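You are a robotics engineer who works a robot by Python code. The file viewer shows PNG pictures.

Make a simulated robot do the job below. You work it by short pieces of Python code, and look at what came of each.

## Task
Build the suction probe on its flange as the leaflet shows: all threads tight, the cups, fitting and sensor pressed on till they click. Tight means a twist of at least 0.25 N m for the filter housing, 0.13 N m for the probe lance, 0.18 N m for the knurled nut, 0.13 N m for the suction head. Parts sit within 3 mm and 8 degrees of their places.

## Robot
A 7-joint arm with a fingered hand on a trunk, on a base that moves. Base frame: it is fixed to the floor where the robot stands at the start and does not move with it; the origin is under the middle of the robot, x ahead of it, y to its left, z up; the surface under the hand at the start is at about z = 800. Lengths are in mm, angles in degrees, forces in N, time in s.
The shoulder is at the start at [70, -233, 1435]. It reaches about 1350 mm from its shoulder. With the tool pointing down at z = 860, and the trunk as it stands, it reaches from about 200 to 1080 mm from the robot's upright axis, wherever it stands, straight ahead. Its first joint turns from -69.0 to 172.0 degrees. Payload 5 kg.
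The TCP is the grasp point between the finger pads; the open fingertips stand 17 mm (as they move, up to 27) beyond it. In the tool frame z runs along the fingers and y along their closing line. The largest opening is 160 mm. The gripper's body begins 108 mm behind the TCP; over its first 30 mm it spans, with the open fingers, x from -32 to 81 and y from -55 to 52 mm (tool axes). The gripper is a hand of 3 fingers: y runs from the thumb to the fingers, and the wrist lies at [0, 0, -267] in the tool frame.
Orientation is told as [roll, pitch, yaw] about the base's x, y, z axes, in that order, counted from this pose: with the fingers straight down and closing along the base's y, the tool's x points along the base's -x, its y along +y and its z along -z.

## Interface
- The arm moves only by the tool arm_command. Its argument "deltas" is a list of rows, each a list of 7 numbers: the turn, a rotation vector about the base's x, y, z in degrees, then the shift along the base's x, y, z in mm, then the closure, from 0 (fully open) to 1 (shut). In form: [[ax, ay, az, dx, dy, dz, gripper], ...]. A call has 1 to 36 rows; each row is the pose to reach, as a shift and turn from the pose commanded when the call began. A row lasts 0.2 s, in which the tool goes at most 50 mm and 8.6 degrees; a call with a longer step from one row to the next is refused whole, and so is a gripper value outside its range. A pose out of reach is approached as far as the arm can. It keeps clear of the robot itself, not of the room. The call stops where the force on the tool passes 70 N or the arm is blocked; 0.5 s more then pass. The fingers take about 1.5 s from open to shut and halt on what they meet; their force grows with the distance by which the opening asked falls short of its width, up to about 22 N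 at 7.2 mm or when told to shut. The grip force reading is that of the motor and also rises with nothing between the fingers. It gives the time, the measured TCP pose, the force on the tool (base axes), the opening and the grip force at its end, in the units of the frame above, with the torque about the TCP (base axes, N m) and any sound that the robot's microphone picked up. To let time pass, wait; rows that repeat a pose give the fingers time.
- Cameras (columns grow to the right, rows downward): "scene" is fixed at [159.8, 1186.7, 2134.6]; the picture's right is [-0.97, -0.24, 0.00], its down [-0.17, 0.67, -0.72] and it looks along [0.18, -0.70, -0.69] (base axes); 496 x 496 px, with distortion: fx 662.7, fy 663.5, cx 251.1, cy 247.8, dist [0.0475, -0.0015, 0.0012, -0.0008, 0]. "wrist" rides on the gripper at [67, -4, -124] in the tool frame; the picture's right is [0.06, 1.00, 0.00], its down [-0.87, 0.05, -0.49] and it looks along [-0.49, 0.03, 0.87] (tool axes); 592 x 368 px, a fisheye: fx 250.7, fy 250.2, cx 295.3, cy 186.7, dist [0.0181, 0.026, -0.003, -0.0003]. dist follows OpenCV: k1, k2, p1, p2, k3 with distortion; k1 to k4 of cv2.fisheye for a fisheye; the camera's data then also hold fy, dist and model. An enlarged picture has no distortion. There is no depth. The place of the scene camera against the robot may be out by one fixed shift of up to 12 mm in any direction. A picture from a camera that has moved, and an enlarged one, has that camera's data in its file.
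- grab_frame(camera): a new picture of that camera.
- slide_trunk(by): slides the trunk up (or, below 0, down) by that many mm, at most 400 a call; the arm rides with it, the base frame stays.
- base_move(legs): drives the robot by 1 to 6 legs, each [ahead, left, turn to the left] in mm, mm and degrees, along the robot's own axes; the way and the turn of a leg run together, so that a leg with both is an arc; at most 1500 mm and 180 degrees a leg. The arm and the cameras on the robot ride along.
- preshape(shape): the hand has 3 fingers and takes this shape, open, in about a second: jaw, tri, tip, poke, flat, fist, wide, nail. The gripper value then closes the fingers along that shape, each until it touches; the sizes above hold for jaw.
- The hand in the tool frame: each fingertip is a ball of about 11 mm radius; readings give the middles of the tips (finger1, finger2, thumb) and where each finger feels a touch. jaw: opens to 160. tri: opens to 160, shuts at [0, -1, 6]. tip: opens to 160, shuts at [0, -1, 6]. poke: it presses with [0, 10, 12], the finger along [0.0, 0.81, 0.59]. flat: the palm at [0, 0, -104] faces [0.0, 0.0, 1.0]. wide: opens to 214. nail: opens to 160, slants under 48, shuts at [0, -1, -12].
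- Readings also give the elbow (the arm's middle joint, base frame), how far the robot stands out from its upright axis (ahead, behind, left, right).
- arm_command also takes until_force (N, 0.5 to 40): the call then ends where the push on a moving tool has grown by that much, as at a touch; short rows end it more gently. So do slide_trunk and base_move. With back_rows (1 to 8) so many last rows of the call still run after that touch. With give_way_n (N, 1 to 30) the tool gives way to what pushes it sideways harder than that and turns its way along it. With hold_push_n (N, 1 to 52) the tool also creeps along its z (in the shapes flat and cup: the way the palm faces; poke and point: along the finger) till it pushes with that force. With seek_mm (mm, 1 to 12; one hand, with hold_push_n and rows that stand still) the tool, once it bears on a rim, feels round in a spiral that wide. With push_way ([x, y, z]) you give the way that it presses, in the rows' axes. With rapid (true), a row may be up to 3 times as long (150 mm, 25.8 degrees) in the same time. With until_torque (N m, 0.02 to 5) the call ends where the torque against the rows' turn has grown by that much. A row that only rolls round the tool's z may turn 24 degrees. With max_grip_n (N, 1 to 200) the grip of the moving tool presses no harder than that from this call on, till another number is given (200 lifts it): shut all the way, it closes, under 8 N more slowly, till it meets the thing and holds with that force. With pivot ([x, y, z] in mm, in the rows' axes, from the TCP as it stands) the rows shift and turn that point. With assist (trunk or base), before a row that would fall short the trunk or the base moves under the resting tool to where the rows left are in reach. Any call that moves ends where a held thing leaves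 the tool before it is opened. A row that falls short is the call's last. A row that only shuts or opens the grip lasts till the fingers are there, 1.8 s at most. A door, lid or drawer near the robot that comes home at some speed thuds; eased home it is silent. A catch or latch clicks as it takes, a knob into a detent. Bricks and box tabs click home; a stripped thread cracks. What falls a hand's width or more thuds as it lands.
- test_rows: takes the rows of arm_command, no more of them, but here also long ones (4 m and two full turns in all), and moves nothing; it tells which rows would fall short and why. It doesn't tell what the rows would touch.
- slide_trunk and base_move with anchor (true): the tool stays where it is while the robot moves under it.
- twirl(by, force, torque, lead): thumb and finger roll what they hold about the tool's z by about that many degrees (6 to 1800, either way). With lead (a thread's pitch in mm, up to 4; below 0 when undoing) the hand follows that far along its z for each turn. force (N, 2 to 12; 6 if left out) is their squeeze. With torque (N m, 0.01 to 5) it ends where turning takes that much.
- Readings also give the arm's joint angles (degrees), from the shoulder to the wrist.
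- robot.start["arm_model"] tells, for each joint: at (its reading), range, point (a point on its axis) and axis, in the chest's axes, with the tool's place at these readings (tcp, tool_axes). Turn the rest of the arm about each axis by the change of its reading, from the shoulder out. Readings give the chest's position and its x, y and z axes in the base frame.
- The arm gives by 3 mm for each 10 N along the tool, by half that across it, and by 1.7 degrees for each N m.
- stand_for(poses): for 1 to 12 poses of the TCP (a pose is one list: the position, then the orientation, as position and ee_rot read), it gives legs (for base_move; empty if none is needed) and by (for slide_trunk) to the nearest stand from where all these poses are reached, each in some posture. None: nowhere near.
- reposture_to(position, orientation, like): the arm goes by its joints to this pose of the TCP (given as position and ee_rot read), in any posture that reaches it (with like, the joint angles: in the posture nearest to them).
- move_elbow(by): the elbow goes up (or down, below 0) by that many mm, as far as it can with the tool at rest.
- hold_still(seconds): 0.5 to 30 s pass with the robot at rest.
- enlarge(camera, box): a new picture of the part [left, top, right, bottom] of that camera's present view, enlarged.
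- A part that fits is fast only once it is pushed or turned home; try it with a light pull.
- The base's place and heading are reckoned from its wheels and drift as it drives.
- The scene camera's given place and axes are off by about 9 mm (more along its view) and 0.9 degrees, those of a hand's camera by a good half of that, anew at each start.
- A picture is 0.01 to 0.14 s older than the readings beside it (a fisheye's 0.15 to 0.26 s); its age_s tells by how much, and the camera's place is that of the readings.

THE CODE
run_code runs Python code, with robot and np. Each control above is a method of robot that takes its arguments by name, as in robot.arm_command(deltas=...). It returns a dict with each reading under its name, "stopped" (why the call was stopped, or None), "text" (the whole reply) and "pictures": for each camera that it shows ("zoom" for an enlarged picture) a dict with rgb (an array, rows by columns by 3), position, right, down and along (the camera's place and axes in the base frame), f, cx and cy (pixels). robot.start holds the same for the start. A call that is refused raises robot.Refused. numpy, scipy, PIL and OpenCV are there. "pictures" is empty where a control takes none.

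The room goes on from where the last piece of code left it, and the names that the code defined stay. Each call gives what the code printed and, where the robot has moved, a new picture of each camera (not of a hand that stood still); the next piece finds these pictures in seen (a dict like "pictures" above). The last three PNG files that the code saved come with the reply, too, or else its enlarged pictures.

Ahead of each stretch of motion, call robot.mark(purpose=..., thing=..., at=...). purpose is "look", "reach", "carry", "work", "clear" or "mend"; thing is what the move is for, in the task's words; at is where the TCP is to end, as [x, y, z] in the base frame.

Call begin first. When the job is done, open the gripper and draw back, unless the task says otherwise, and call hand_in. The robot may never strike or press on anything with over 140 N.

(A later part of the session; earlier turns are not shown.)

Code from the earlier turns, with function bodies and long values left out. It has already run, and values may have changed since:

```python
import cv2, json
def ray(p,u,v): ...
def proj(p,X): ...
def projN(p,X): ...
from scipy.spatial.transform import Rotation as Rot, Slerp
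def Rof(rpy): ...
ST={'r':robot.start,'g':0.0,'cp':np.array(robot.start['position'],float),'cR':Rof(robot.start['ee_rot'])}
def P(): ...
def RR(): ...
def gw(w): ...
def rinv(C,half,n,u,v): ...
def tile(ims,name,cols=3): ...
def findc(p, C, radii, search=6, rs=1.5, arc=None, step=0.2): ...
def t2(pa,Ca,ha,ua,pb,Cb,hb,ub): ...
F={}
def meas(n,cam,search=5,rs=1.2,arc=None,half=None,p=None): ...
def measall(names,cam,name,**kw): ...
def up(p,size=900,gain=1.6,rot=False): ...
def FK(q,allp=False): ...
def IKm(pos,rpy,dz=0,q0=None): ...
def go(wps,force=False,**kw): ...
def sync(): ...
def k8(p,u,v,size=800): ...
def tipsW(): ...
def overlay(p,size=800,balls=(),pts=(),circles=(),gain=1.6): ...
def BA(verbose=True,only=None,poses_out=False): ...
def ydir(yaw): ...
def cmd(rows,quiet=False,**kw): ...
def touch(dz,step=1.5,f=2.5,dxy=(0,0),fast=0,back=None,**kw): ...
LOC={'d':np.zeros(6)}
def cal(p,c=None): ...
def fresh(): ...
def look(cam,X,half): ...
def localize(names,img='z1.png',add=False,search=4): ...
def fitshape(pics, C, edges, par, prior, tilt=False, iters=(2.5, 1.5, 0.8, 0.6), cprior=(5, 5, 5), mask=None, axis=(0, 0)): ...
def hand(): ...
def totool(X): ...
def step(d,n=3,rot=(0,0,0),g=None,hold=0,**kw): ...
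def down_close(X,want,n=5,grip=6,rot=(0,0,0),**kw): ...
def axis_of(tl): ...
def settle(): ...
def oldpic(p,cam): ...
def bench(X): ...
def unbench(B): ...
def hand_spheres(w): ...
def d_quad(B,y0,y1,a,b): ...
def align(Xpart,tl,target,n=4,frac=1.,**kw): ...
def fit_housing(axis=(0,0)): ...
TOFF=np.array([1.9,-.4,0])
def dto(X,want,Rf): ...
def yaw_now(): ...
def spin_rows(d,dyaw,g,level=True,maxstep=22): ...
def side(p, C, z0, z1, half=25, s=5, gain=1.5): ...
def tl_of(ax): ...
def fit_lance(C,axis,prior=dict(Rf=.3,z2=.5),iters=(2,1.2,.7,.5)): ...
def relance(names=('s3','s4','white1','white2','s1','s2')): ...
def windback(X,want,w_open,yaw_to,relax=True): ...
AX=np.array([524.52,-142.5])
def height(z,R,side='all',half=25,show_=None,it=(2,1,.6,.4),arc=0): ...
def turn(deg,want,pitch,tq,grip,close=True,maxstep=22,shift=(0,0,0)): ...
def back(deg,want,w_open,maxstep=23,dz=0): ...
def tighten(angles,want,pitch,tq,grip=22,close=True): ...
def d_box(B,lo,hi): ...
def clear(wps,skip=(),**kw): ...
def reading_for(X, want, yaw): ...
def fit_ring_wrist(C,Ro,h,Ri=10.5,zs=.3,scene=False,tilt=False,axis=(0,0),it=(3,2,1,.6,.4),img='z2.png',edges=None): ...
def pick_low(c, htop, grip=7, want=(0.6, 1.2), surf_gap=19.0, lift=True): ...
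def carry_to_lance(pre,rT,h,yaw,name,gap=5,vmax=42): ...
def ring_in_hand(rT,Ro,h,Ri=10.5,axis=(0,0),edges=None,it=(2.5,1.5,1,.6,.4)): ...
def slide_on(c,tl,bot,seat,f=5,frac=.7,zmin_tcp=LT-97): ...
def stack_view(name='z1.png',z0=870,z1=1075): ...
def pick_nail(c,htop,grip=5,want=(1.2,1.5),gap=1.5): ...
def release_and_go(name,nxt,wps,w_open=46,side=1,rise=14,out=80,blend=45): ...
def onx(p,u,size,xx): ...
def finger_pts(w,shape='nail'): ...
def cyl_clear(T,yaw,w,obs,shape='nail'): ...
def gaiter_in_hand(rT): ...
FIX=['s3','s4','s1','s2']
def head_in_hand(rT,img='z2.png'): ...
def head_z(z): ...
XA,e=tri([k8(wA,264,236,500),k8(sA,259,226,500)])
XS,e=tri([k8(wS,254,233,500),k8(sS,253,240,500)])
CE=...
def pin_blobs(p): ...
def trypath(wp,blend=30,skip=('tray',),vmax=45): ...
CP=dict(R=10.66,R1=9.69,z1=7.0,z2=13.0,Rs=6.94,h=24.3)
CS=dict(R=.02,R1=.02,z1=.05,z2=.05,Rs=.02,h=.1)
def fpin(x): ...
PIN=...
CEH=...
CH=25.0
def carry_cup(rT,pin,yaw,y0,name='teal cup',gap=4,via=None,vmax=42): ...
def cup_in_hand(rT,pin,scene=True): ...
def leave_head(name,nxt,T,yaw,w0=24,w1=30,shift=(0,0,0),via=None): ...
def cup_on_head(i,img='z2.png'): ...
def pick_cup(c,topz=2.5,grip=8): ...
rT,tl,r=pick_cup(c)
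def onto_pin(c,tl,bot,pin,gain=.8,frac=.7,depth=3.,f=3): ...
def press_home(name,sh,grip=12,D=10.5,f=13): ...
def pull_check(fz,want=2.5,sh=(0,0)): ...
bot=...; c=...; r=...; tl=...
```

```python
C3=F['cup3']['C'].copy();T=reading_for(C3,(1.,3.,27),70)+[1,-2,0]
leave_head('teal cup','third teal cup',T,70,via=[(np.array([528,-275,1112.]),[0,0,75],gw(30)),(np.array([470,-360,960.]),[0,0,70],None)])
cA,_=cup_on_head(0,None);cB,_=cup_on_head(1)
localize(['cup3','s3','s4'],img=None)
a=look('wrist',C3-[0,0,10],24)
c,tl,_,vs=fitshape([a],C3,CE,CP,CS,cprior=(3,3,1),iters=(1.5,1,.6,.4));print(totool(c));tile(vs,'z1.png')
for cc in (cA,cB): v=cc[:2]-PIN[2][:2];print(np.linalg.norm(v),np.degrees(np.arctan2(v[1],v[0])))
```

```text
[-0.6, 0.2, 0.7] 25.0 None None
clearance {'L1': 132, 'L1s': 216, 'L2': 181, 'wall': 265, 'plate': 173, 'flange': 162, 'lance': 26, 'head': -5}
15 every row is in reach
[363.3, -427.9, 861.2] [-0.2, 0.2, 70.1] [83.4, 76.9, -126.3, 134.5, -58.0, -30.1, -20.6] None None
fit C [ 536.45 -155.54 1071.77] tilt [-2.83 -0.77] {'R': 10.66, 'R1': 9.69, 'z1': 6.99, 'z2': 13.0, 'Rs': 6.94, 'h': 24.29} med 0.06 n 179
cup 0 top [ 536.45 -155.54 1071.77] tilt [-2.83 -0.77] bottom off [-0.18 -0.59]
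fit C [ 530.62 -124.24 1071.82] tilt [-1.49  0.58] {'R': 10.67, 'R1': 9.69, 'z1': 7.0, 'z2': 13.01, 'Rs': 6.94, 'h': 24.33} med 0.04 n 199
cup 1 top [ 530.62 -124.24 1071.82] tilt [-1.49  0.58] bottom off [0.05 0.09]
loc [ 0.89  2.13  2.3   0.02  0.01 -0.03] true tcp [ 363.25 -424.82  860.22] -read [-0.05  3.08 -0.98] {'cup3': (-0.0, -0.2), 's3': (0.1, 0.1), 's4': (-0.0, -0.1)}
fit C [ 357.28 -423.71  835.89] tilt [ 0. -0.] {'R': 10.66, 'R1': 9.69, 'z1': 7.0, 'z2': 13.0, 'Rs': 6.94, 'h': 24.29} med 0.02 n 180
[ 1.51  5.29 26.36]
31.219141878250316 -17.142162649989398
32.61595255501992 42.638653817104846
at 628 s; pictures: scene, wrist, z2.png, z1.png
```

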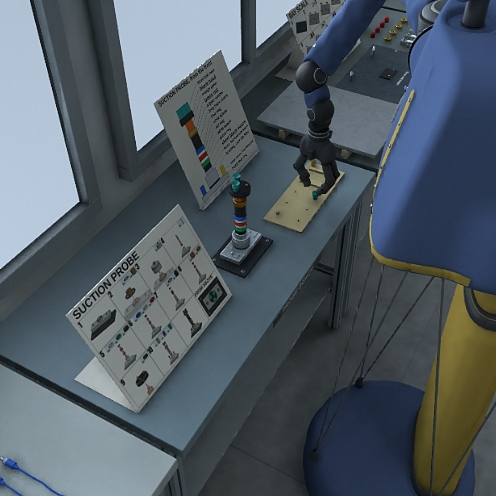

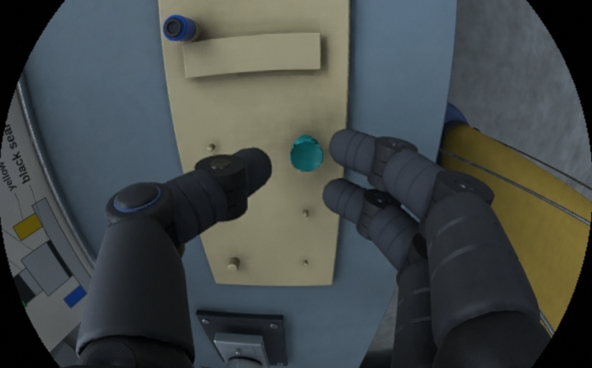

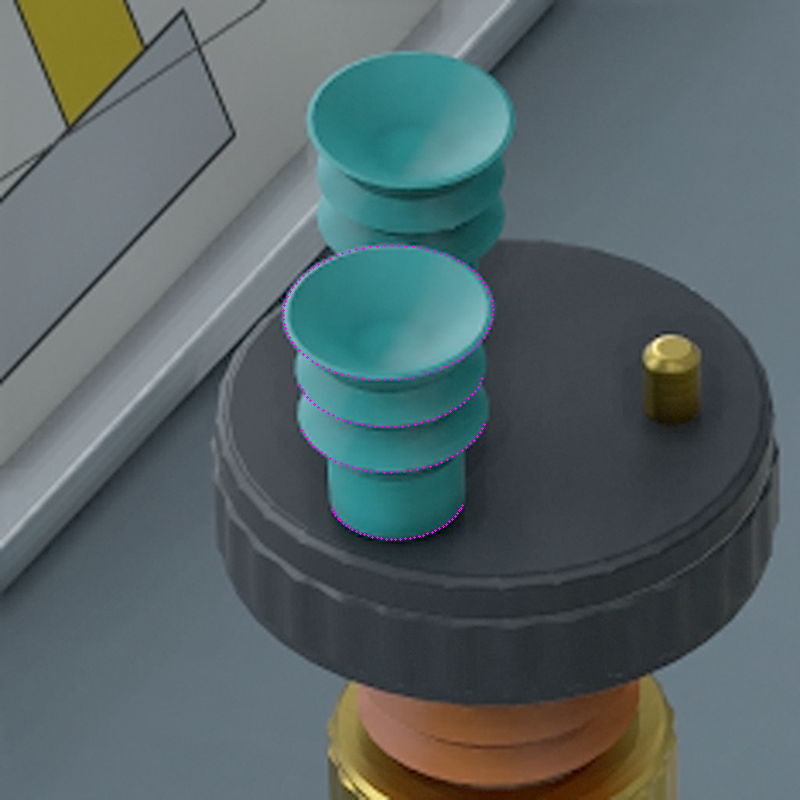

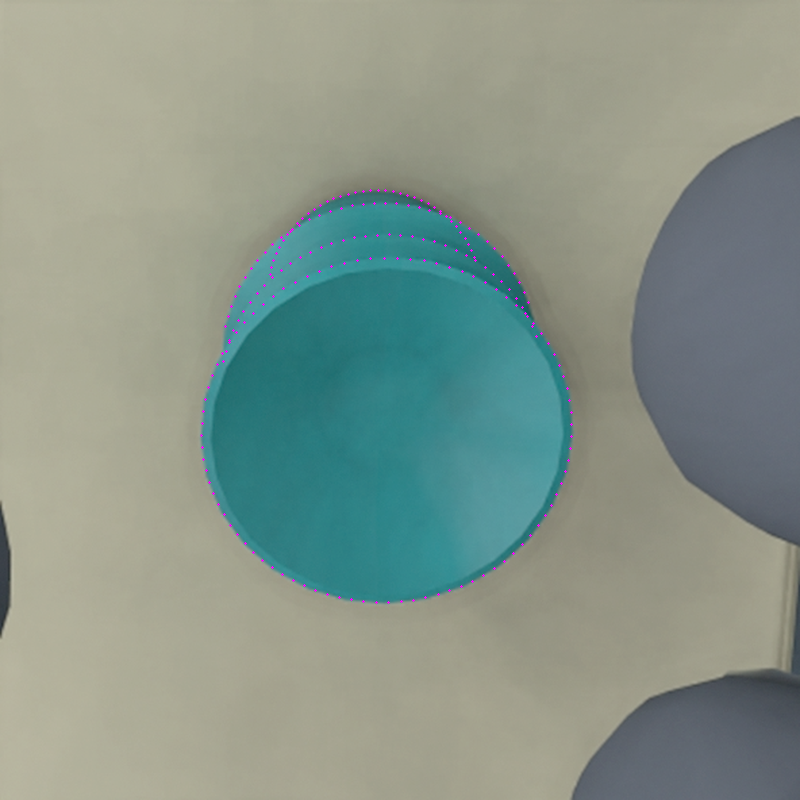

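```python
rT,tl,r=pick_cup(c,topz=2.8)
if r.get('touch') and r['grip_width']>5 and np.hypot(*tl)<5:
    carry_cup(rT,PIN[2],35.5,70,via=[(np.array([475,-370,975.]),[0,0,62],None),(np.array([520,-270,1125.]),[0,0,42],None),(np.array([510,-175,1128.]),[0,0,35.5],None)])
    c,tl,bot=cup_in_hand(rT,PIN[2]);print(ST['r']['fingertips'],ST['r']['ee_rot'])
```

```text
[360.4, -427.3, 837.5] 9.7 5.4 [[6.6, 8.6, 5.3], [-10.1, 10.7, 5.8], [-1.1, -6.0, 4.6]] [[15.6, 11.4, 6.6], [-15.5, 17.3, 6.5], [0.7, -16.7, 5.2]] [0.19, 0.1, 0.05] None
fit C [ 358.09 -424.91  835.31] tilt [0.93 0.98] {'R': 10.66, 'R1': 9.69, 'z1': 7.0, 'z2': 13.0, 'Rs': 6.94, 'h': 24.3} med 0.11 n 87
[-0.75  1.81  4.65]
[359.6, -426.9, 855.6] 9.8 [-0.3, -1.1, 0.3] [[6.8, 9.1, 5.2], [-9.4, 10.6, 4.7], [-1.9, -6.0, 5.0]] None
clearance {'L1': 166, 'L1s': 240, 'L2': 196, 'wall': 287, 'plate': 178, 'flange': 178, 'lance': 29, 'head': -2}
15 every row is in reach
[507.6, -150.6, 1088.1] 8.8 5.6 [[7.3, 9.5, 4.5], [-9.7, 12.0, 4.4], [-1.5, -4.2, 4.9]] None
loc [ 1.36  0.73  0.3  -0.03  0.05  0.01] true tcp [ 507.23 -148.81 1088.24] -read [-0.27  1.69  0.14] {'s3': (0.0, 0.1), 's4': (-0.0, -0.1), 's2': (-0.0, -0.0)}
fit C [ 507.82 -144.91 1085.62] tilt [0.76 4.84] {'R': 10.66, 'R1': 9.69, 'z1': 7.0, 'z2': 12.99, 'Rs': 6.94, 'h': 24.3} med 0.09 n 196
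tool [-1.3   2.16  3.64] bottom [ 505.71 -144.57 1060.71] off [ 0.91 -1.76]
[[14.9, 11.1, 4.3], [-15.5, 17.3, 6.5], [-0.6, -15.0, 5.5]] [0.3, 0.2, 35.7]
at 636 s; pictures: scene, wrist, z1.png, z2.png
```

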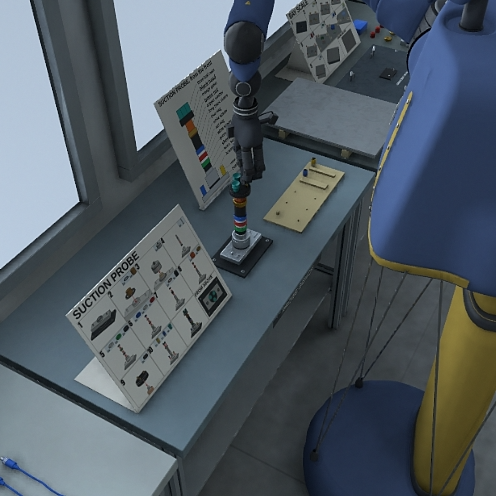

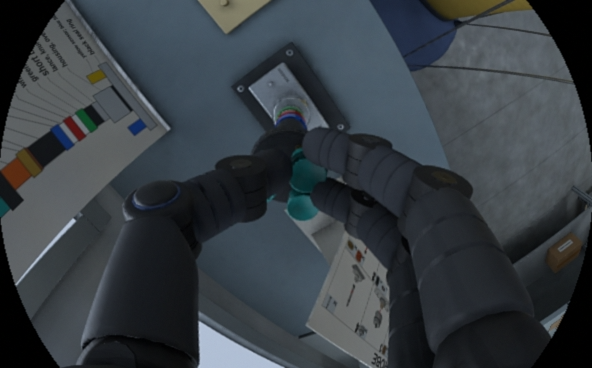

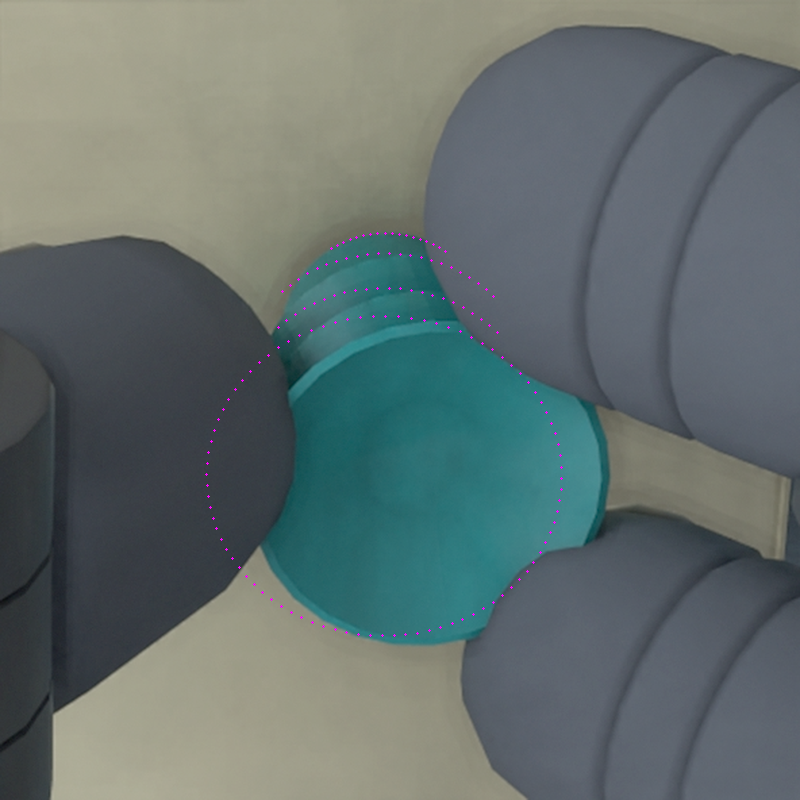

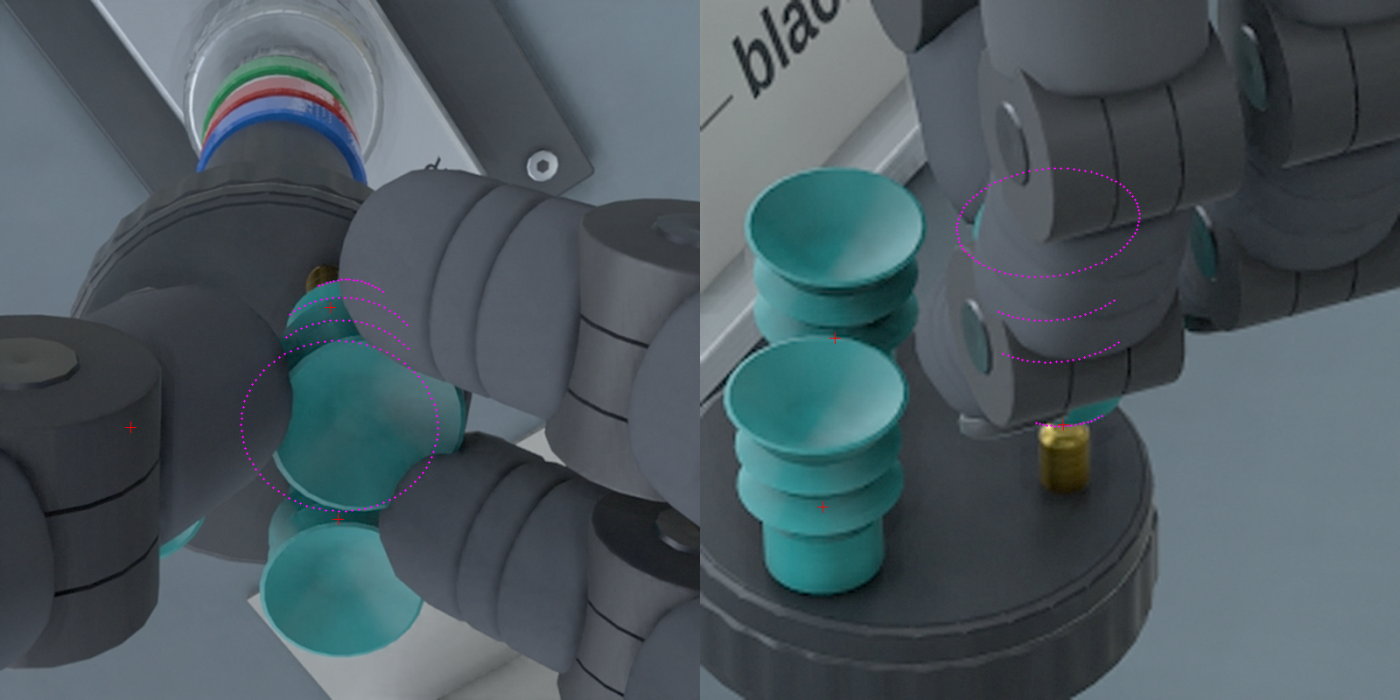

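```python
def tealmask(p,X):
    im=np.asarray(p['rgb']).astype(float);m=((im[...,1]>1.35*im[...,0])&(im[...,1]>.88*im[...,2])&(im[...,1]>22)).astype(np.uint8)
    sc=p['f']/np.linalg.norm(X.mean(0)-p['position']);k=int(sc*.9)*2+1
    m=cv2.dilate(m,np.ones((k,k),np.uint8));uv=np.clip(np.round(projN(p,X)).astype(int),0,m.shape[0]-1)
    return m[uv[:,1],uv[:,0]]>0
CEW=[(lambda d:d['R'],lambda d:0,'all',0,'wrist'),(lambda d:d['R1'],lambda d:-d['z1'],'near',60,'wrist'),(lambda d:d['R1'],lambda d:-d['z2'],'near',60,'wrist'),(lambda d:d['Rs'],lambda d:-d['h'],'near',60)]
def cup_in_hand2(rT,pin,axis=(0,0),scene=True):
    localize(FIX,img=None);t,R=hand();C=t+R@np.array(rT)
    pics=[look('wrist',C-[0,0,12],26)]+([look('scene',C-[0,0,22],24)] if scene else [])
    c,tl,_,vs=fitshape(pics,C,CEW,CP,CS,cprior=(2,2,1),iters=(1.2,1,.6,.4,.3),tilt=True,mask=tealmask,axis=axis)
    for v,p in zip(vs,pics):
        u=(proj(p,pin)+.5)*800/p['rgb'].shape[0]-.5;cv2.drawMarker(v,(int(u[0]),int(u[1])),(255,0,0),cv2.MARKER_CROSS,12,1)
    tile([cv2.resize(x,(700,700),interpolation=cv2.INTER_AREA) for x in vs],'z2.png')
    bot=c-axis_of(tl)*CH;print('tool',totool(c),'bottom',bot,'off',pin[:2]-bot[:2],'top off',pin[:2]-c[:2]);return c,tl,bot
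c,tl,bot=cup_in_hand2([-1,5.0,3.8],PIN[2],axis=(-3,0))
```

```text
loc [ 1.36  0.73  0.3  -0.03  0.05  0.01] true tcp [ 507.23 -148.82 1088.24] -read [-0.27  1.68  0.14] {'s3': (0.0, 0.1), 's4': (-0.0, -0.2), 's2': (-0.0, -0.0)}
fit C [ 505.71 -143.17 1085.97] tilt [-4.25 -0.9 ] {'R': 10.66, 'R1': 9.69, 'z1': 7.0, 'z2': 13.0, 'Rs': 6.94, 'h': 24.3} med 0.04 n 118
tool [-0.6  4.8  3.3] bottom [ 506.1  -145.02 1061.04] off [ 0.52 -1.31] top off [ 0.91 -3.17]
at 636 s; pictures: z2.png
```

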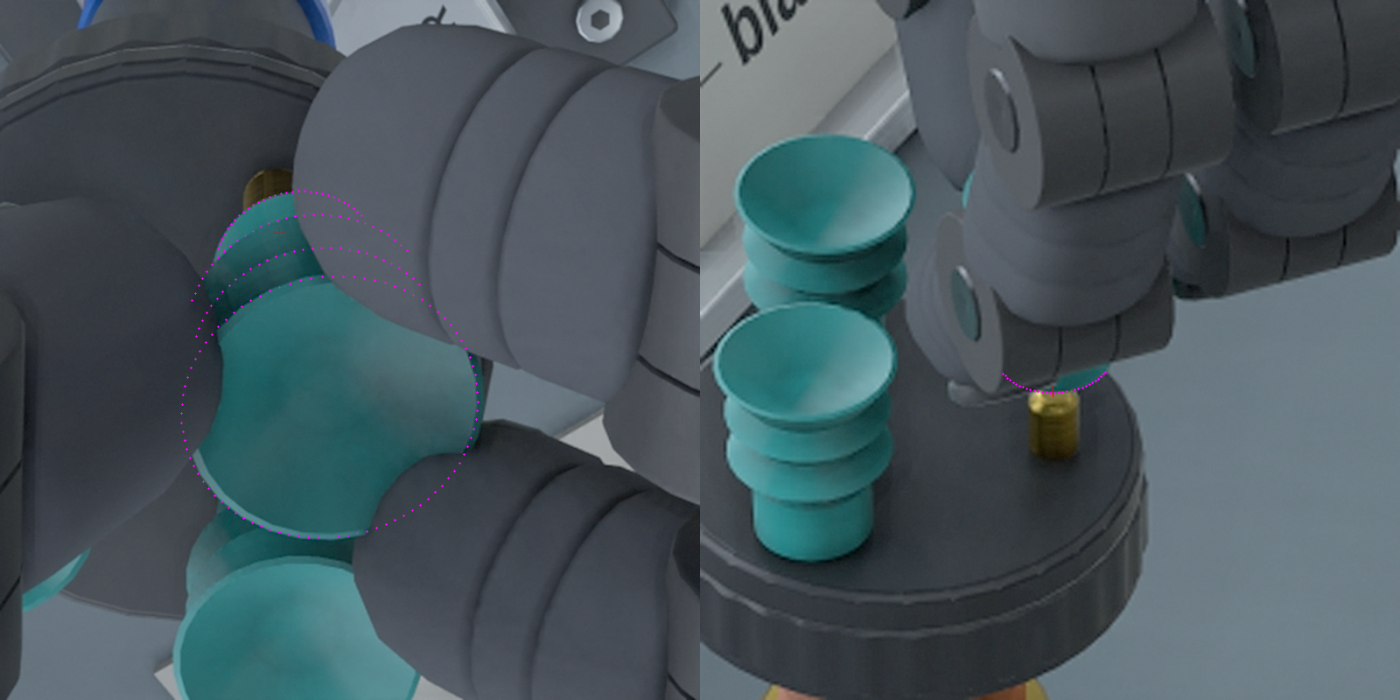

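```python
r=onto_pin(c,tl,bot,PIN[2],gain=.9,frac=.85)
c,tl,bot=cup_in_hand2([-.6,4.8,3.3],PIN[2]);print(ST['r']['touch'],ST['r']['ee_rot'])
```

```text
d [ 0.8  -2.78 -0.24] [508.6, -152.7, 1079.6] [0.2, 0.4, 0.0] None stopped in row 8: the force on the tool changed by as much as was asked; the commanded pose now lies on the row's line, as far along as the tool got
[0.08, -0.83, 0.05]
loc [ 1.43  0.81  0.31 -0.04  0.04  0.02] true tcp [ 508.25 -150.84 1079.99] -read [-0.25  1.76  0.29] {'s3': (0.1, -0.0), 's4': (-0.1, -0.1), 's2': (-0.0, -0.0)}
fit C [ 506.   -146.2  1077.38] tilt [-0.44 -1.79] {'R': 10.66, 'R1': 9.69, 'z1': 7.0, 'z2': 13.0, 'Rs': 6.94, 'h': 24.3} med 0.03 n 122
tool [-0.64  4.95  3.22] bottom [ 506.78 -146.4  1052.4 ] off [-0.16  0.06] top off [ 0.62 -0.13]
[[7.3, 9.9, 5.4], [-9.9, 12.9, 4.2], [-1.2, -4.9, 4.7]] [3.6, -1.6, 35.7]
at 639 s; pictures: scene, wrist, z2.png
```

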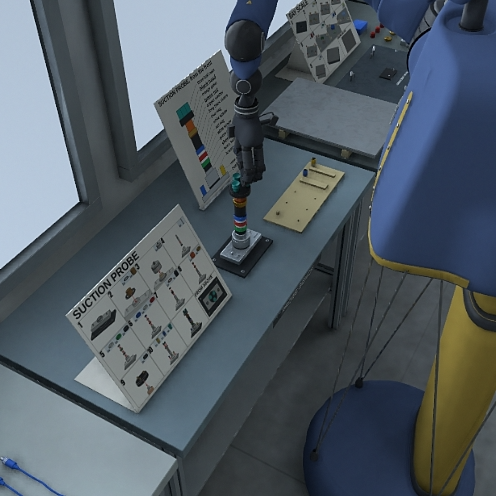

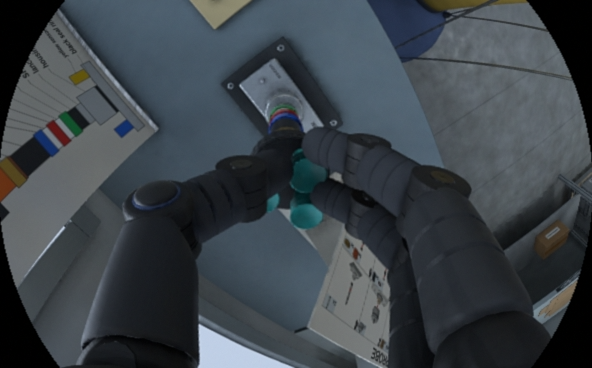

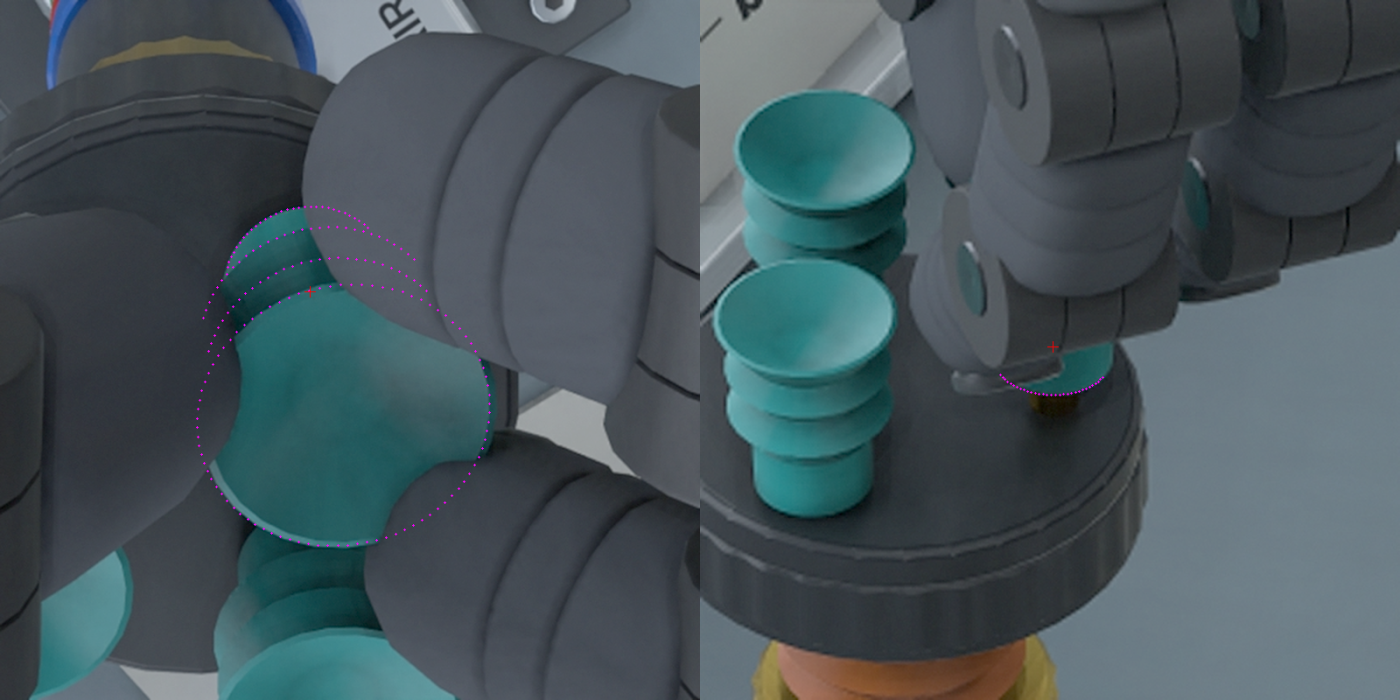

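```python
r=press_home('teal cup',(.3,-.5),grip=12,D=10.)
c,tl,bot=cup_in_hand2([-.6,5,2.4],PIN[2]);print(ST['r']['fingertips'])
if r.get('heard'):
    r=pull_check((r.get('mean force') or r['wrist_force'])[2],want=3);c,tl,bot=cup_in_hand2([-.6,5,3.2],PIN[2])
```

```text
[509.3, -154.0, 1072.3] [1.0, 0.4, 7.0] [0.54, 0.19, 8.49] 8.7 12.2 [[6.4, 8.5, 5.1], [-10.2, 12.0, 4.8], [-1.7, -5.1, 4.3]] HEARD snap None
loc [ 1.46  1.22  0.8  -0.05  0.08 -0.02] true tcp [ 509.47 -151.75 1072.41] -read [0.17 2.25 0.11] {'s3': (-0.1, 0.1), 's4': (-0.1, -0.2), 's2': (0.1, -0.0)}
fit C [ 506.45 -146.48 1072.21] tilt [ 0.2  -0.15] {'R': 10.66, 'R1': 9.69, 'z1': 7.0, 'z2': 13.0, 'Rs': 6.94, 'h': 24.3} med 0.03 n 111
tool [-0.71  5.33  1.68] bottom [ 506.52 -146.39 1047.21] off [0.1  0.05] top off [0.17 0.14]
[[15.4, 9.0, 4.5], [-15.5, 17.3, 6.5], [0.4, -13.9, 3.9]]
pull [508.5, -154.0, 1073.0] [0.84, 0.31, -1.94] None None 8.1
loc [ 1.15  1.22  1.24 -0.05  0.11 -0.07] true tcp [ 508.99 -151.78 1072.72] -read [ 0.49  2.22 -0.28] {'s3': (-0.2, 0.2), 's4': (-0.1, -0.3), 's2': (0.3, 0.0)}
fit C [ 506.44 -146.77 1072.29] tilt [ 1.44 -0.27] {'R': 10.66, 'R1': 9.69, 'z1': 7.0, 'z2': 13.0, 'Rs': 6.94, 'h': 24.29} med 0.04 n 107
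tool [-0.59  4.91  2.59] bottom [ 506.56 -146.15 1047.29] off [ 0.06 -0.19] top off [0.18 0.44]
at 643 s; pictures: scene, wrist, z2.png
```

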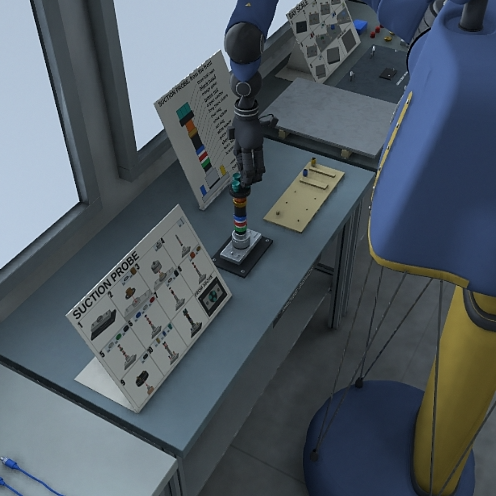

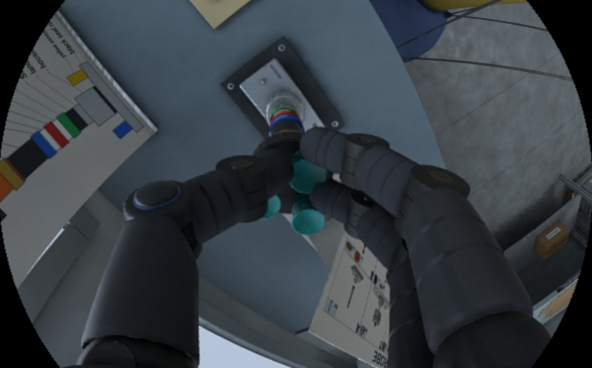

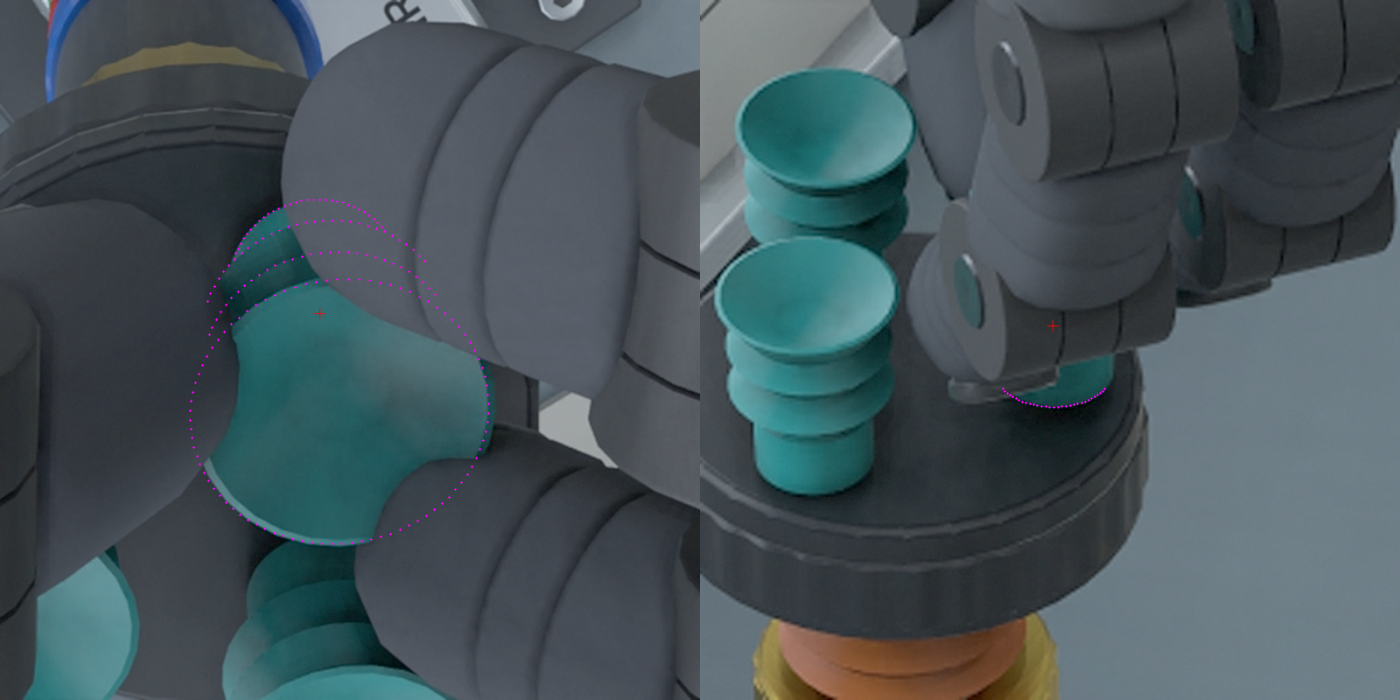

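```python
t,R=hand();HV=[(look('scene',t+R@np.array([0,0,-165.]),100),t.copy(),R.copy())]
def drawbox(v,size=900):
    p,t,R=v;im=np.ascontiguousarray(up(p,size));k=size/p['rgb'].shape[0]
    for z,col in((-108,(255,0,0)),(-167,(0,255,0)),(-210,(255,255,0))):
        pts=[(-35,-55),(35,-55),(35,52),(-35,52)] if z>-200 else [(30*np.cos(a),30*np.sin(a)) for a in np.arange(0,6.28,.3)]
        uv=np.array([(proj(p,t+R@(np.array([x,y,z])+TOFF))+.5)*k-.5 for x,y in pts]).astype(np.int32);cv2.polylines(im,[uv],True,col,1)
    return im
tile([drawbox(HV[0])],'z1.png')
```

```text
at 643 s; pictures: z1.png
```

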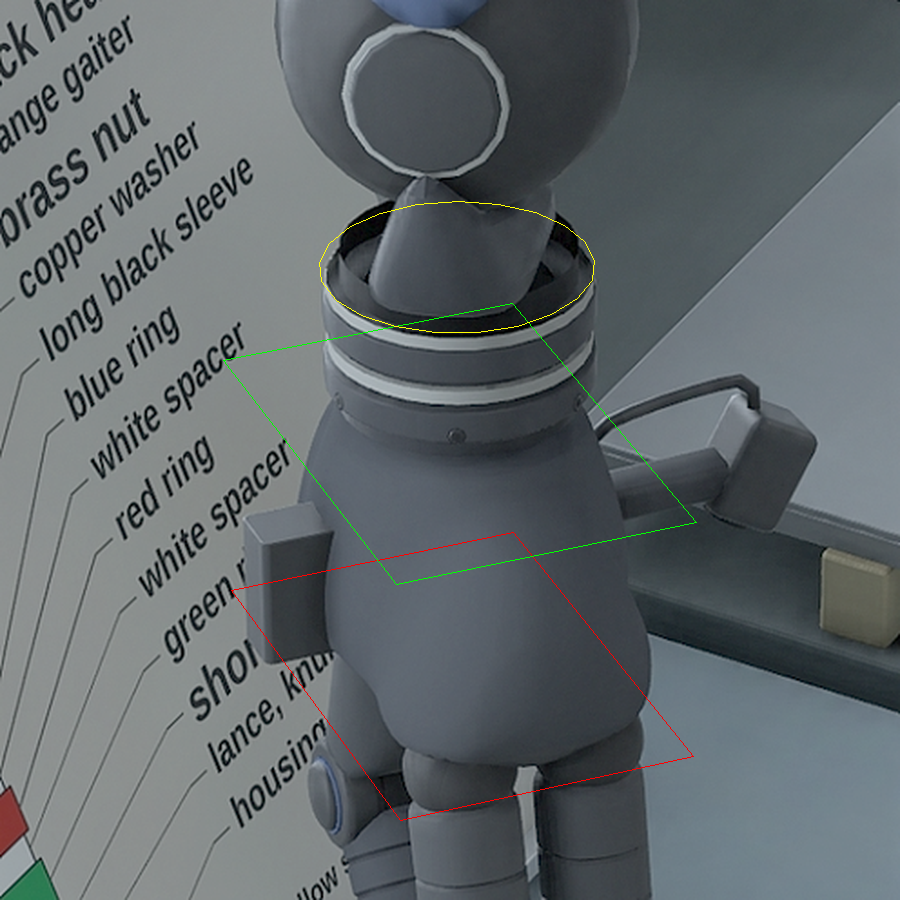

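```python
def Rlean(yaw,beta,theta=0.):
    # hand at this yaw whose upper body leans by beta away from the direction (yaw - theta)
    an=np.radians(yaw-theta);u=np.array([np.cos(an),np.sin(an),0]);ax=np.cross([0,0,1.],-u)
    return Rot.from_rotvec(ax*beta,degrees=True).as_matrix()@Rof([0,0,yaw])
R0=Rof([0,0,0])
def rpy_of(R): return [float(x) for x in Rot.from_matrix(R@R0.T).as_euler('xyz',degrees=True)]
def reading_R(X,want,R): return np.array(X)-R@(np.array(want,float)-TOFF)+np.array([1.4,-2.0,-.4])
FT=F['fitting2']['C'].copy();Rp=Rlean(70,10,20);print(rpy_of(Rp),np.abs(Rof(rpy_of(Rp))-Rp).max(),-Rp[:,2])
T=reading_R(FT+[0,0,27],(0.5,4.,0),Rp)
robot.mark(purpose='clear',thing='teal cup',at=[float(x) for x in P()+[0,0,40]])
r=cmd([[0,0,0,-.6,-.1,-.6,gw(19)]],quiet=True);print(r['wrist_force'],r['grip_width'],r.get('touch'),r.get('heard'))
p=P();e0=list(ST['r']['ee_rot'])
wp=[(p+[-1.5,-.3,42],e0,None),(np.array([525,-275,1112.]),[0,0,45],gw(26)),(np.array([480,-430,965.]),rpy_of(Rlean(65,6,20)),None),(T+[6,6,35],rpy_of(Rp),None),(T,rpy_of(Rp),None)]
ok,m=trypath(wp,blend=28);assert ok
robot.mark(purpose='reach',thing='blue fitting',at=[float(x) for x in T])
r=go(wp,blend=28,hold=2,quiet=True);print(r['position'],r['ee_rot'],r['joint angles'],r['stopped'],r.get('heard'));fresh()
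for i in range(3): cup_on_head(i,'z2.png' if i==2 else None)
LOC['d']=np.zeros(6);t,R=hand();HV.append((look('scene',t+R@np.array([0,0,-165.]),100),t.copy(),R.copy()));tile([drawbox(HV[1])],'z1.png')
```

```text
[-3.4511783970188414, -9.391285802043495, 70.28355945452972] 3.3306690738754696e-16 [-0.11 -0.13  0.98]
[-0.1, 2.0, 0.8] 18.4 [None, [-9.2, 13.7, 5.5], None] None
clearance {'L1': 167, 'L1s': 241, 'L2': 155, 'wall': 271, 'plate': 100, 'flange': 202, 'lance': 29, 'head': -6}
15 every row is in reach
[413.8, -532.3, 866.5] [-3.5, -9.3, 69.9] [93.3, 91.9, -130.8, 124.5, -48.4, -16.6, -45.9] None None
fit C [ 536.44 -155.57 1071.77] tilt [-2.66 -0.88] {'R': 10.66, 'R1': 9.69, 'z1': 6.99, 'z2': 12.99, 'Rs': 6.94, 'h': 24.3} med 0.06 n 174
cup 0 top [ 536.44 -155.57 1071.77] tilt [-2.66 -0.88] bottom off [-0.14 -0.55]
fit C [ 530.57 -124.33 1071.83] tilt [-1.37  0.53] {'R': 10.67, 'R1': 9.69, 'z1': 7.0, 'z2': 13.01, 'Rs': 6.94, 'h': 24.35} med 0.05 n 201
cup 1 top [ 530.57 -124.33 1071.83] tilt [-1.37  0.53] bottom off [0.03 0.06]
fit C [ 506.19 -147.81 1071.83] tilt [ 2.01 -1.49] {'R': 10.66, 'R1': 9.69, 'z1': 7.0, 'z2': 13.01, 'Rs': 6.94, 'h': 24.34} med 0.05 n 201
cup 2 top [ 506.19 -147.81 1071.83] tilt [ 2.01 -1.49] bottom off [ 0.22 -0.6 ]
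at 650 s; pictures: scene, wrist, z2.png, z1.png
```

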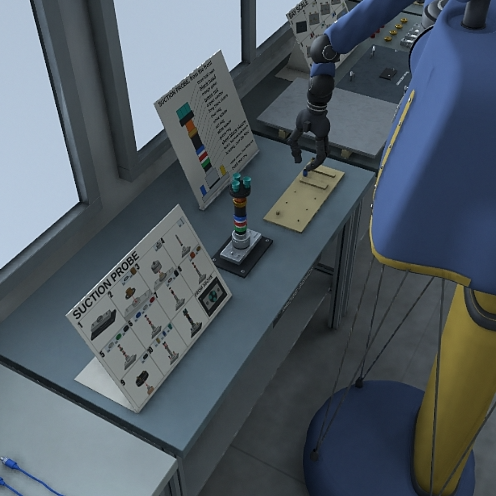

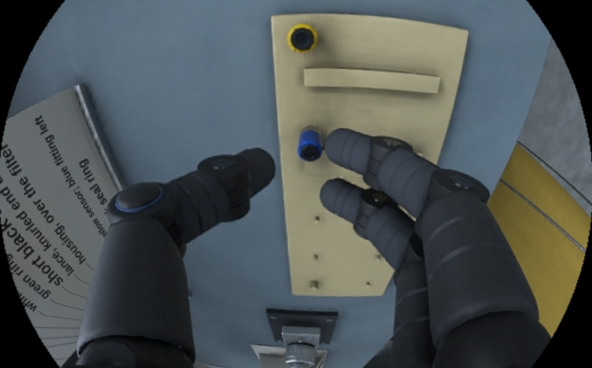

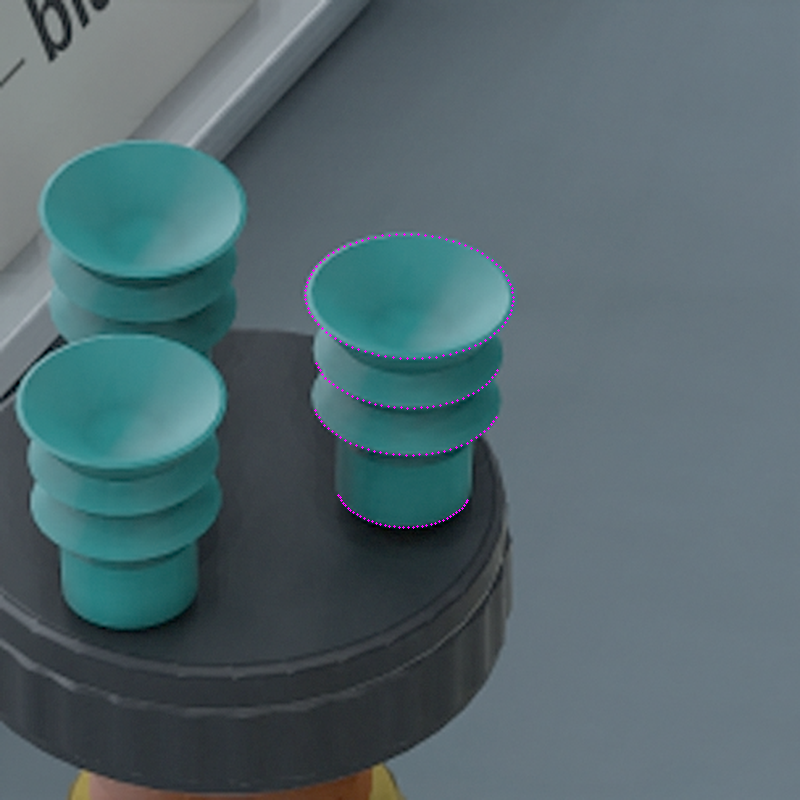

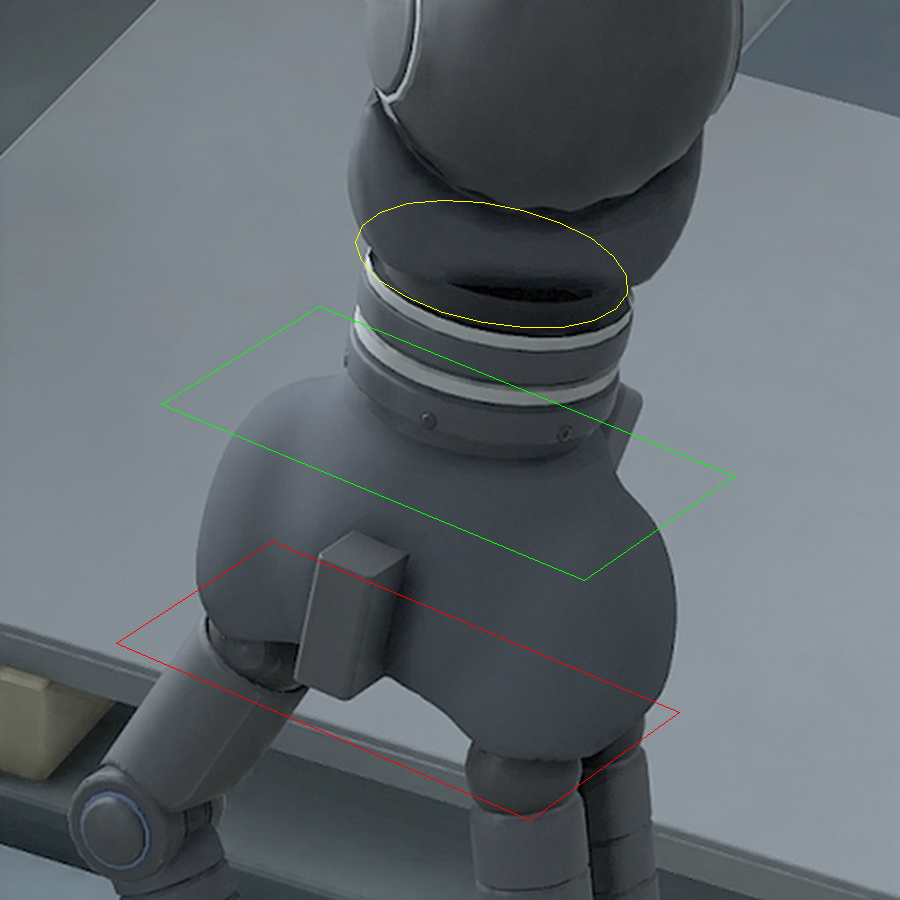

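```python
def tri_tool(obs):
    A=np.zeros((3,3));b=np.zeros(3);L=[]
    for (p,t,R),u in obs:
        o,d=ray(*k8(p,*u,900));o=R.T@(o-t)-TOFF;d=R.T@d;M=np.eye(3)-np.outer(d,d);A+=M;b+=M@o;L.append((o,M))
    X=np.linalg.solve(A,b);return X,[round(float(np.linalg.norm(M@(X-o))),1) for o,M in L]
for u1,u2 in [((262,546),(371,579)),((245,518),(320,558)),((267,662),(346,699)),((329,533),(408,551)),((338,402),(428,420)),((456,436),(565,433))]:
    print(tri_tool([(HV[0],u1),(HV[1],u2)]))
```

```text
(array([ -50.25,    9.49, -156.42]), [0.6, 0.6])
(array([ -49.28,   -3.88, -155.94]), [0.8, 0.8])
(array([ -49.78,    9.19, -126.9 ]), [0.7, 0.7])
(array([ -34.62,    9.85, -157.05]), [0.1, 0.1])
(array([ -30.57,    6.23, -186.12]), [0.5, 0.5])
(array([ -12.61,   30.51, -186.37]), [0.6, 0.6])
at 650 s; pictures: none, as the robot has not moved
```

```python
def body_pts(w):
    S=[tuple(x) for x in finger_pts(w,'tip')]
    for x in(-49,-42,-35):
        for y in(-5,2,9):
            for z in np.arange(-157,-126,5): S.append((x,y,z,0.))
    for z in np.arange(-150,-117,8):
        for x in(-15,15):
            for y in np.arange(-15,33,8): S.append((x,y,z,20.))
        for y in(-22,-30): S.append((0,y,z,28.))
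    for z in np.arange(-215,-160,6): S.append((0,0,z,32.))
    S+=[(0,0,-240,30),(0,0,-267,40),(0,0,-290,48),(70,-4,-128,20),(45,-4,-150,12)]
    return np.array(S,float)
OB={'housing':(AX,26,840,878),'rings':(AX,18,878,1005),'gaiter':(AX,15,1005,1030),'head':(AX,29.2,1029.5,1047),'cA':(np.array([536.4,-155.6]),10.7,1047,1072),'cB':(np.array([530.6,-124.3]),10.7,1047,1072),'cC':(np.array([506.2,-147.8]),10.7,1047,1072)}
def stack_clear(T,R,w,detail=False,ob=None):
    S=body_pts(w);X=S[:,:3]@R.T+T;out={}
    for n,(C,rr,z0,z1) in (ob or OB).items():
        dr=np.hypot(*(X[:,:2]-C).T)-rr;dz=np.maximum(np.maximum(z0-X[:,2],X[:,2]-z1),0)
        dd=np.where(dz>0,np.hypot(np.maximum(dr,0),dz),dr)-S[:,3];out[n]=round(float(dd.min()),1)
    return out if detail else min(out.values())
PINA=np.r_[XA[:2]-[.09,-.18],848.35];PINS=np.r_[XS[:2]-[.09,-.18],848.4]
def grip_pose(pin,R,dz=0,below=7.):
    G=np.r_[pin[:2],840.3+28-below+dz];return G-R@np.array([-1.,2.5,5.6])
inA=np.degrees(np.arctan2(*(AX-PINA[:2])[::-1]));inS=np.degrees(np.arctan2(*(AX-PINS[:2])[::-1]));print(inA,inS,PINA,PINS)
for th in (10,20,25,30,35,40):
    for be in (6,8,10,12,14):
        best=max((min(stack_clear(grip_pose(PINA,Rlean(inA+th,be,lt),dz),Rlean(inA+th,be,lt),w) for dz,w in((0,8),(0,20),(13,8))),lt) for lt in(0,10,20,30,40))
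        R=Rlean(inA+th,be,best[1]);print(th,be,best,stack_clear(grip_pose(PINA,R,0),R,8,True)['housing'],stack_clear(grip_pose(PINA,R,13),R,8,True))
```

```text
-105.640703763833 74.3527086445447 [537.94 -94.58 848.35] [ 511.1  -190.41  848.4 ]
10 6 (-11.5, 40) 3.6 {'housing': 3.6, 'rings': 5.5, 'gaiter': 0.6, 'head': -11.5, 'cA': 16.8, 'cB': 4.1, 'cC': 26.9}
10 8 (-6.1, 40) 3.6 {'housing': 3.6, 'rings': 6.8, 'gaiter': 5.4, 'head': -6.1, 'cA': 20.8, 'cB': 6.0, 'cC': 32.2}
10 10 (-0.6, 40) 3.6 {'housing': 3.6, 'rings': 10.1, 'gaiter': 10.2, 'head': -0.6, 'cA': 25.5, 'cB': 7.6, 'cC': 37.8}
10 12 (3.8, 20) 3.8 {'housing': 3.8, 'rings': 11.9, 'gaiter': 15.0, 'head': 4.0, 'cA': 35.0, 'cB': 7.7, 'cC': 40.4}
10 14 (3.9, 10) 3.9 {'housing': 3.9, 'rings': 11.9, 'gaiter': 19.7, 'head': 9.2, 'cA': 42.0, 'cB': 12.5, 'cC': 43.7}
20 6 (-6.4, 40) 6.8 {'housing': 6.8, 'rings': 5.5, 'gaiter': 5.9, 'head': -6.4, 'cA': 18.2, 'cB': 3.1, 'cC': 28.9}
20 8 (-1.2, 40) 6.8 {'housing': 6.8, 'rings': 9.3, 'gaiter': 10.4, 'head': -1.2, 'cA': 23.3, 'cB': 6.7, 'cC': 33.9}
20 10 (4.1, 40) 6.8 {'housing': 6.8, 'rings': 13.3, 'gaiter': 14.9, 'head': 4.1, 'cA': 28.7, 'cB': 10.9, 'cC': 38.7}
20 12 (6.9, 30) 6.9 {'housing': 6.9, 'rings': 15.0, 'gaiter': 18.4, 'head': 7.4, 'cA': 35.2, 'cB': 12.5, 'cC': 45.0}
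20 14 (7.1, 0) 7.1 {'housing': 7.1, 'rings': 15.1, 'gaiter': 18.6, 'head': 7.9, 'cA': 42.4, 'cB': 11.7, 'cC': 40.9}
25 6 (-3.5, 40) 8.4 {'housing': 8.4, 'rings': 4.8, 'gaiter': 8.3, 'head': -3.5, 'cA': 19.7, 'cB': 2.7, 'cC': 27.1}
25 8 (1.5, 40) 8.4 {'housing': 8.4, 'rings': 8.8, 'gaiter': 12.2, 'head': 1.5, 'cA': 25.0, 'cB': 6.4, 'cC': 32.0}
25 10 (6.3, 40) 8.4 {'housing': 8.4, 'rings': 12.9, 'gaiter': 16.3, 'head': 6.3, 'cA': 30.6, 'cB': 10.7, 'cC': 37.0}
25 12 (8.5, 30) 8.5 {'housing': 8.5, 'rings': 16.6, 'gaiter': 20.4, 'head': 9.2, 'cA': 36.6, 'cB': 14.2, 'cC': 43.7}
25 14 (8.6, 20) 8.6 {'housing': 8.6, 'rings': 16.7, 'gaiter': 23.0, 'head': 12.2, 'cA': 42.2, 'cB': 15.8, 'cC': 48.7}
30 6 (-3.2, 30) 7.1 {'housing': 7.1, 'rings': 4.7, 'gaiter': 8.3, 'head': -3.2, 'cA': 21.4, 'cB': 3.1, 'cC': 25.9}
30 8 (2.0, 30) 7.2 {'housing': 7.2, 'rings': 9.0, 'gaiter': 12.5, 'head': 2.0, 'cA': 26.9, 'cB': 7.2, 'cC': 31.0}
30 10 (6.5, 30) 7.3 {'housing': 7.3, 'rings': 13.3, 'gaiter': 16.7, 'head': 6.5, 'cA': 32.5, 'cB': 11.7, 'cC': 36.3}
30 12 (6.8, 40) 7.3 {'housing': 7.3, 'rings': 15.4, 'gaiter': 20.1, 'head': 11.1, 'cA': 38.4, 'cB': 15.3, 'cC': 40.3}
30 14 (6.9, 40) 7.4 {'housing': 7.4, 'rings': 15.4, 'gaiter': 24.4, 'head': 16.1, 'cA': 43.8, 'cB': 20.3, 'cC': 45.5}
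35 6 (-3.9, 20) 5.1 {'housing': 5.3, 'rings': 4.0, 'gaiter': 7.6, 'head': -3.9, 'cA': 22.4, 'cB': 3.1, 'cC': 23.8}
35 8 (1.4, 20) 5.4 {'housing': 5.5, 'rings': 8.3, 'gaiter': 11.8, 'head': 1.4, 'cA': 27.6, 'cB': 7.3, 'cC': 29.1}
35 10 (4.7, 40) 5.6 {'housing': 5.7, 'rings': 12.2, 'gaiter': 15.5, 'head': 5.8, 'cA': 34.9, 'cB': 10.3, 'cC': 33.2}
35 12 (4.8, 40) 5.8 {'housing': 5.8, 'rings': 13.8, 'gaiter': 19.8, 'head': 10.9, 'cA': 40.5, 'cB': 15.1, 'cC': 38.4}
35 14 (4.8, 40) 5.9 {'housing': 5.9, 'rings': 13.9, 'gaiter': 24.1, 'head': 15.6, 'cA': 46.0, 'cB': 20.2, 'cC': 43.8}
40 6 (-4.7, 30) 2.8 {'housing': 3.5, 'rings': 3.2, 'gaiter': 6.8, 'head': -4.7, 'cA': 25.4, 'cB': 2.0, 'cC': 21.2}
40 8 (0.6, 30) 3.2 {'housing': 3.7, 'rings': 7.5, 'gaiter': 11.0, 'head': 0.6, 'cA': 30.5, 'cB': 6.1, 'cC': 26.4}
40 10 (2.6, 40) 3.6 {'housing': 4.0, 'rings': 11.4, 'gaiter': 14.8, 'head': 4.6, 'cA': 37.2, 'cB': 10.1, 'cC': 31.1}
40 12 (2.7, 40) 3.9 {'housing': 4.3, 'rings': 11.9, 'gaiter': 18.7, 'head': 9.3, 'cA': 42.7, 'cB': 14.9, 'cC': 36.5}
40 14 (2.8, 40) 4.2 {'housing': 4.4, 'rings': 12.2, 'gaiter': 22.7, 'head': 14.1, 'cA': 48.1, 'cB': 19.8, 'cC': 41.8}
at 650 s; pictures: none, as the robot has not moved
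```

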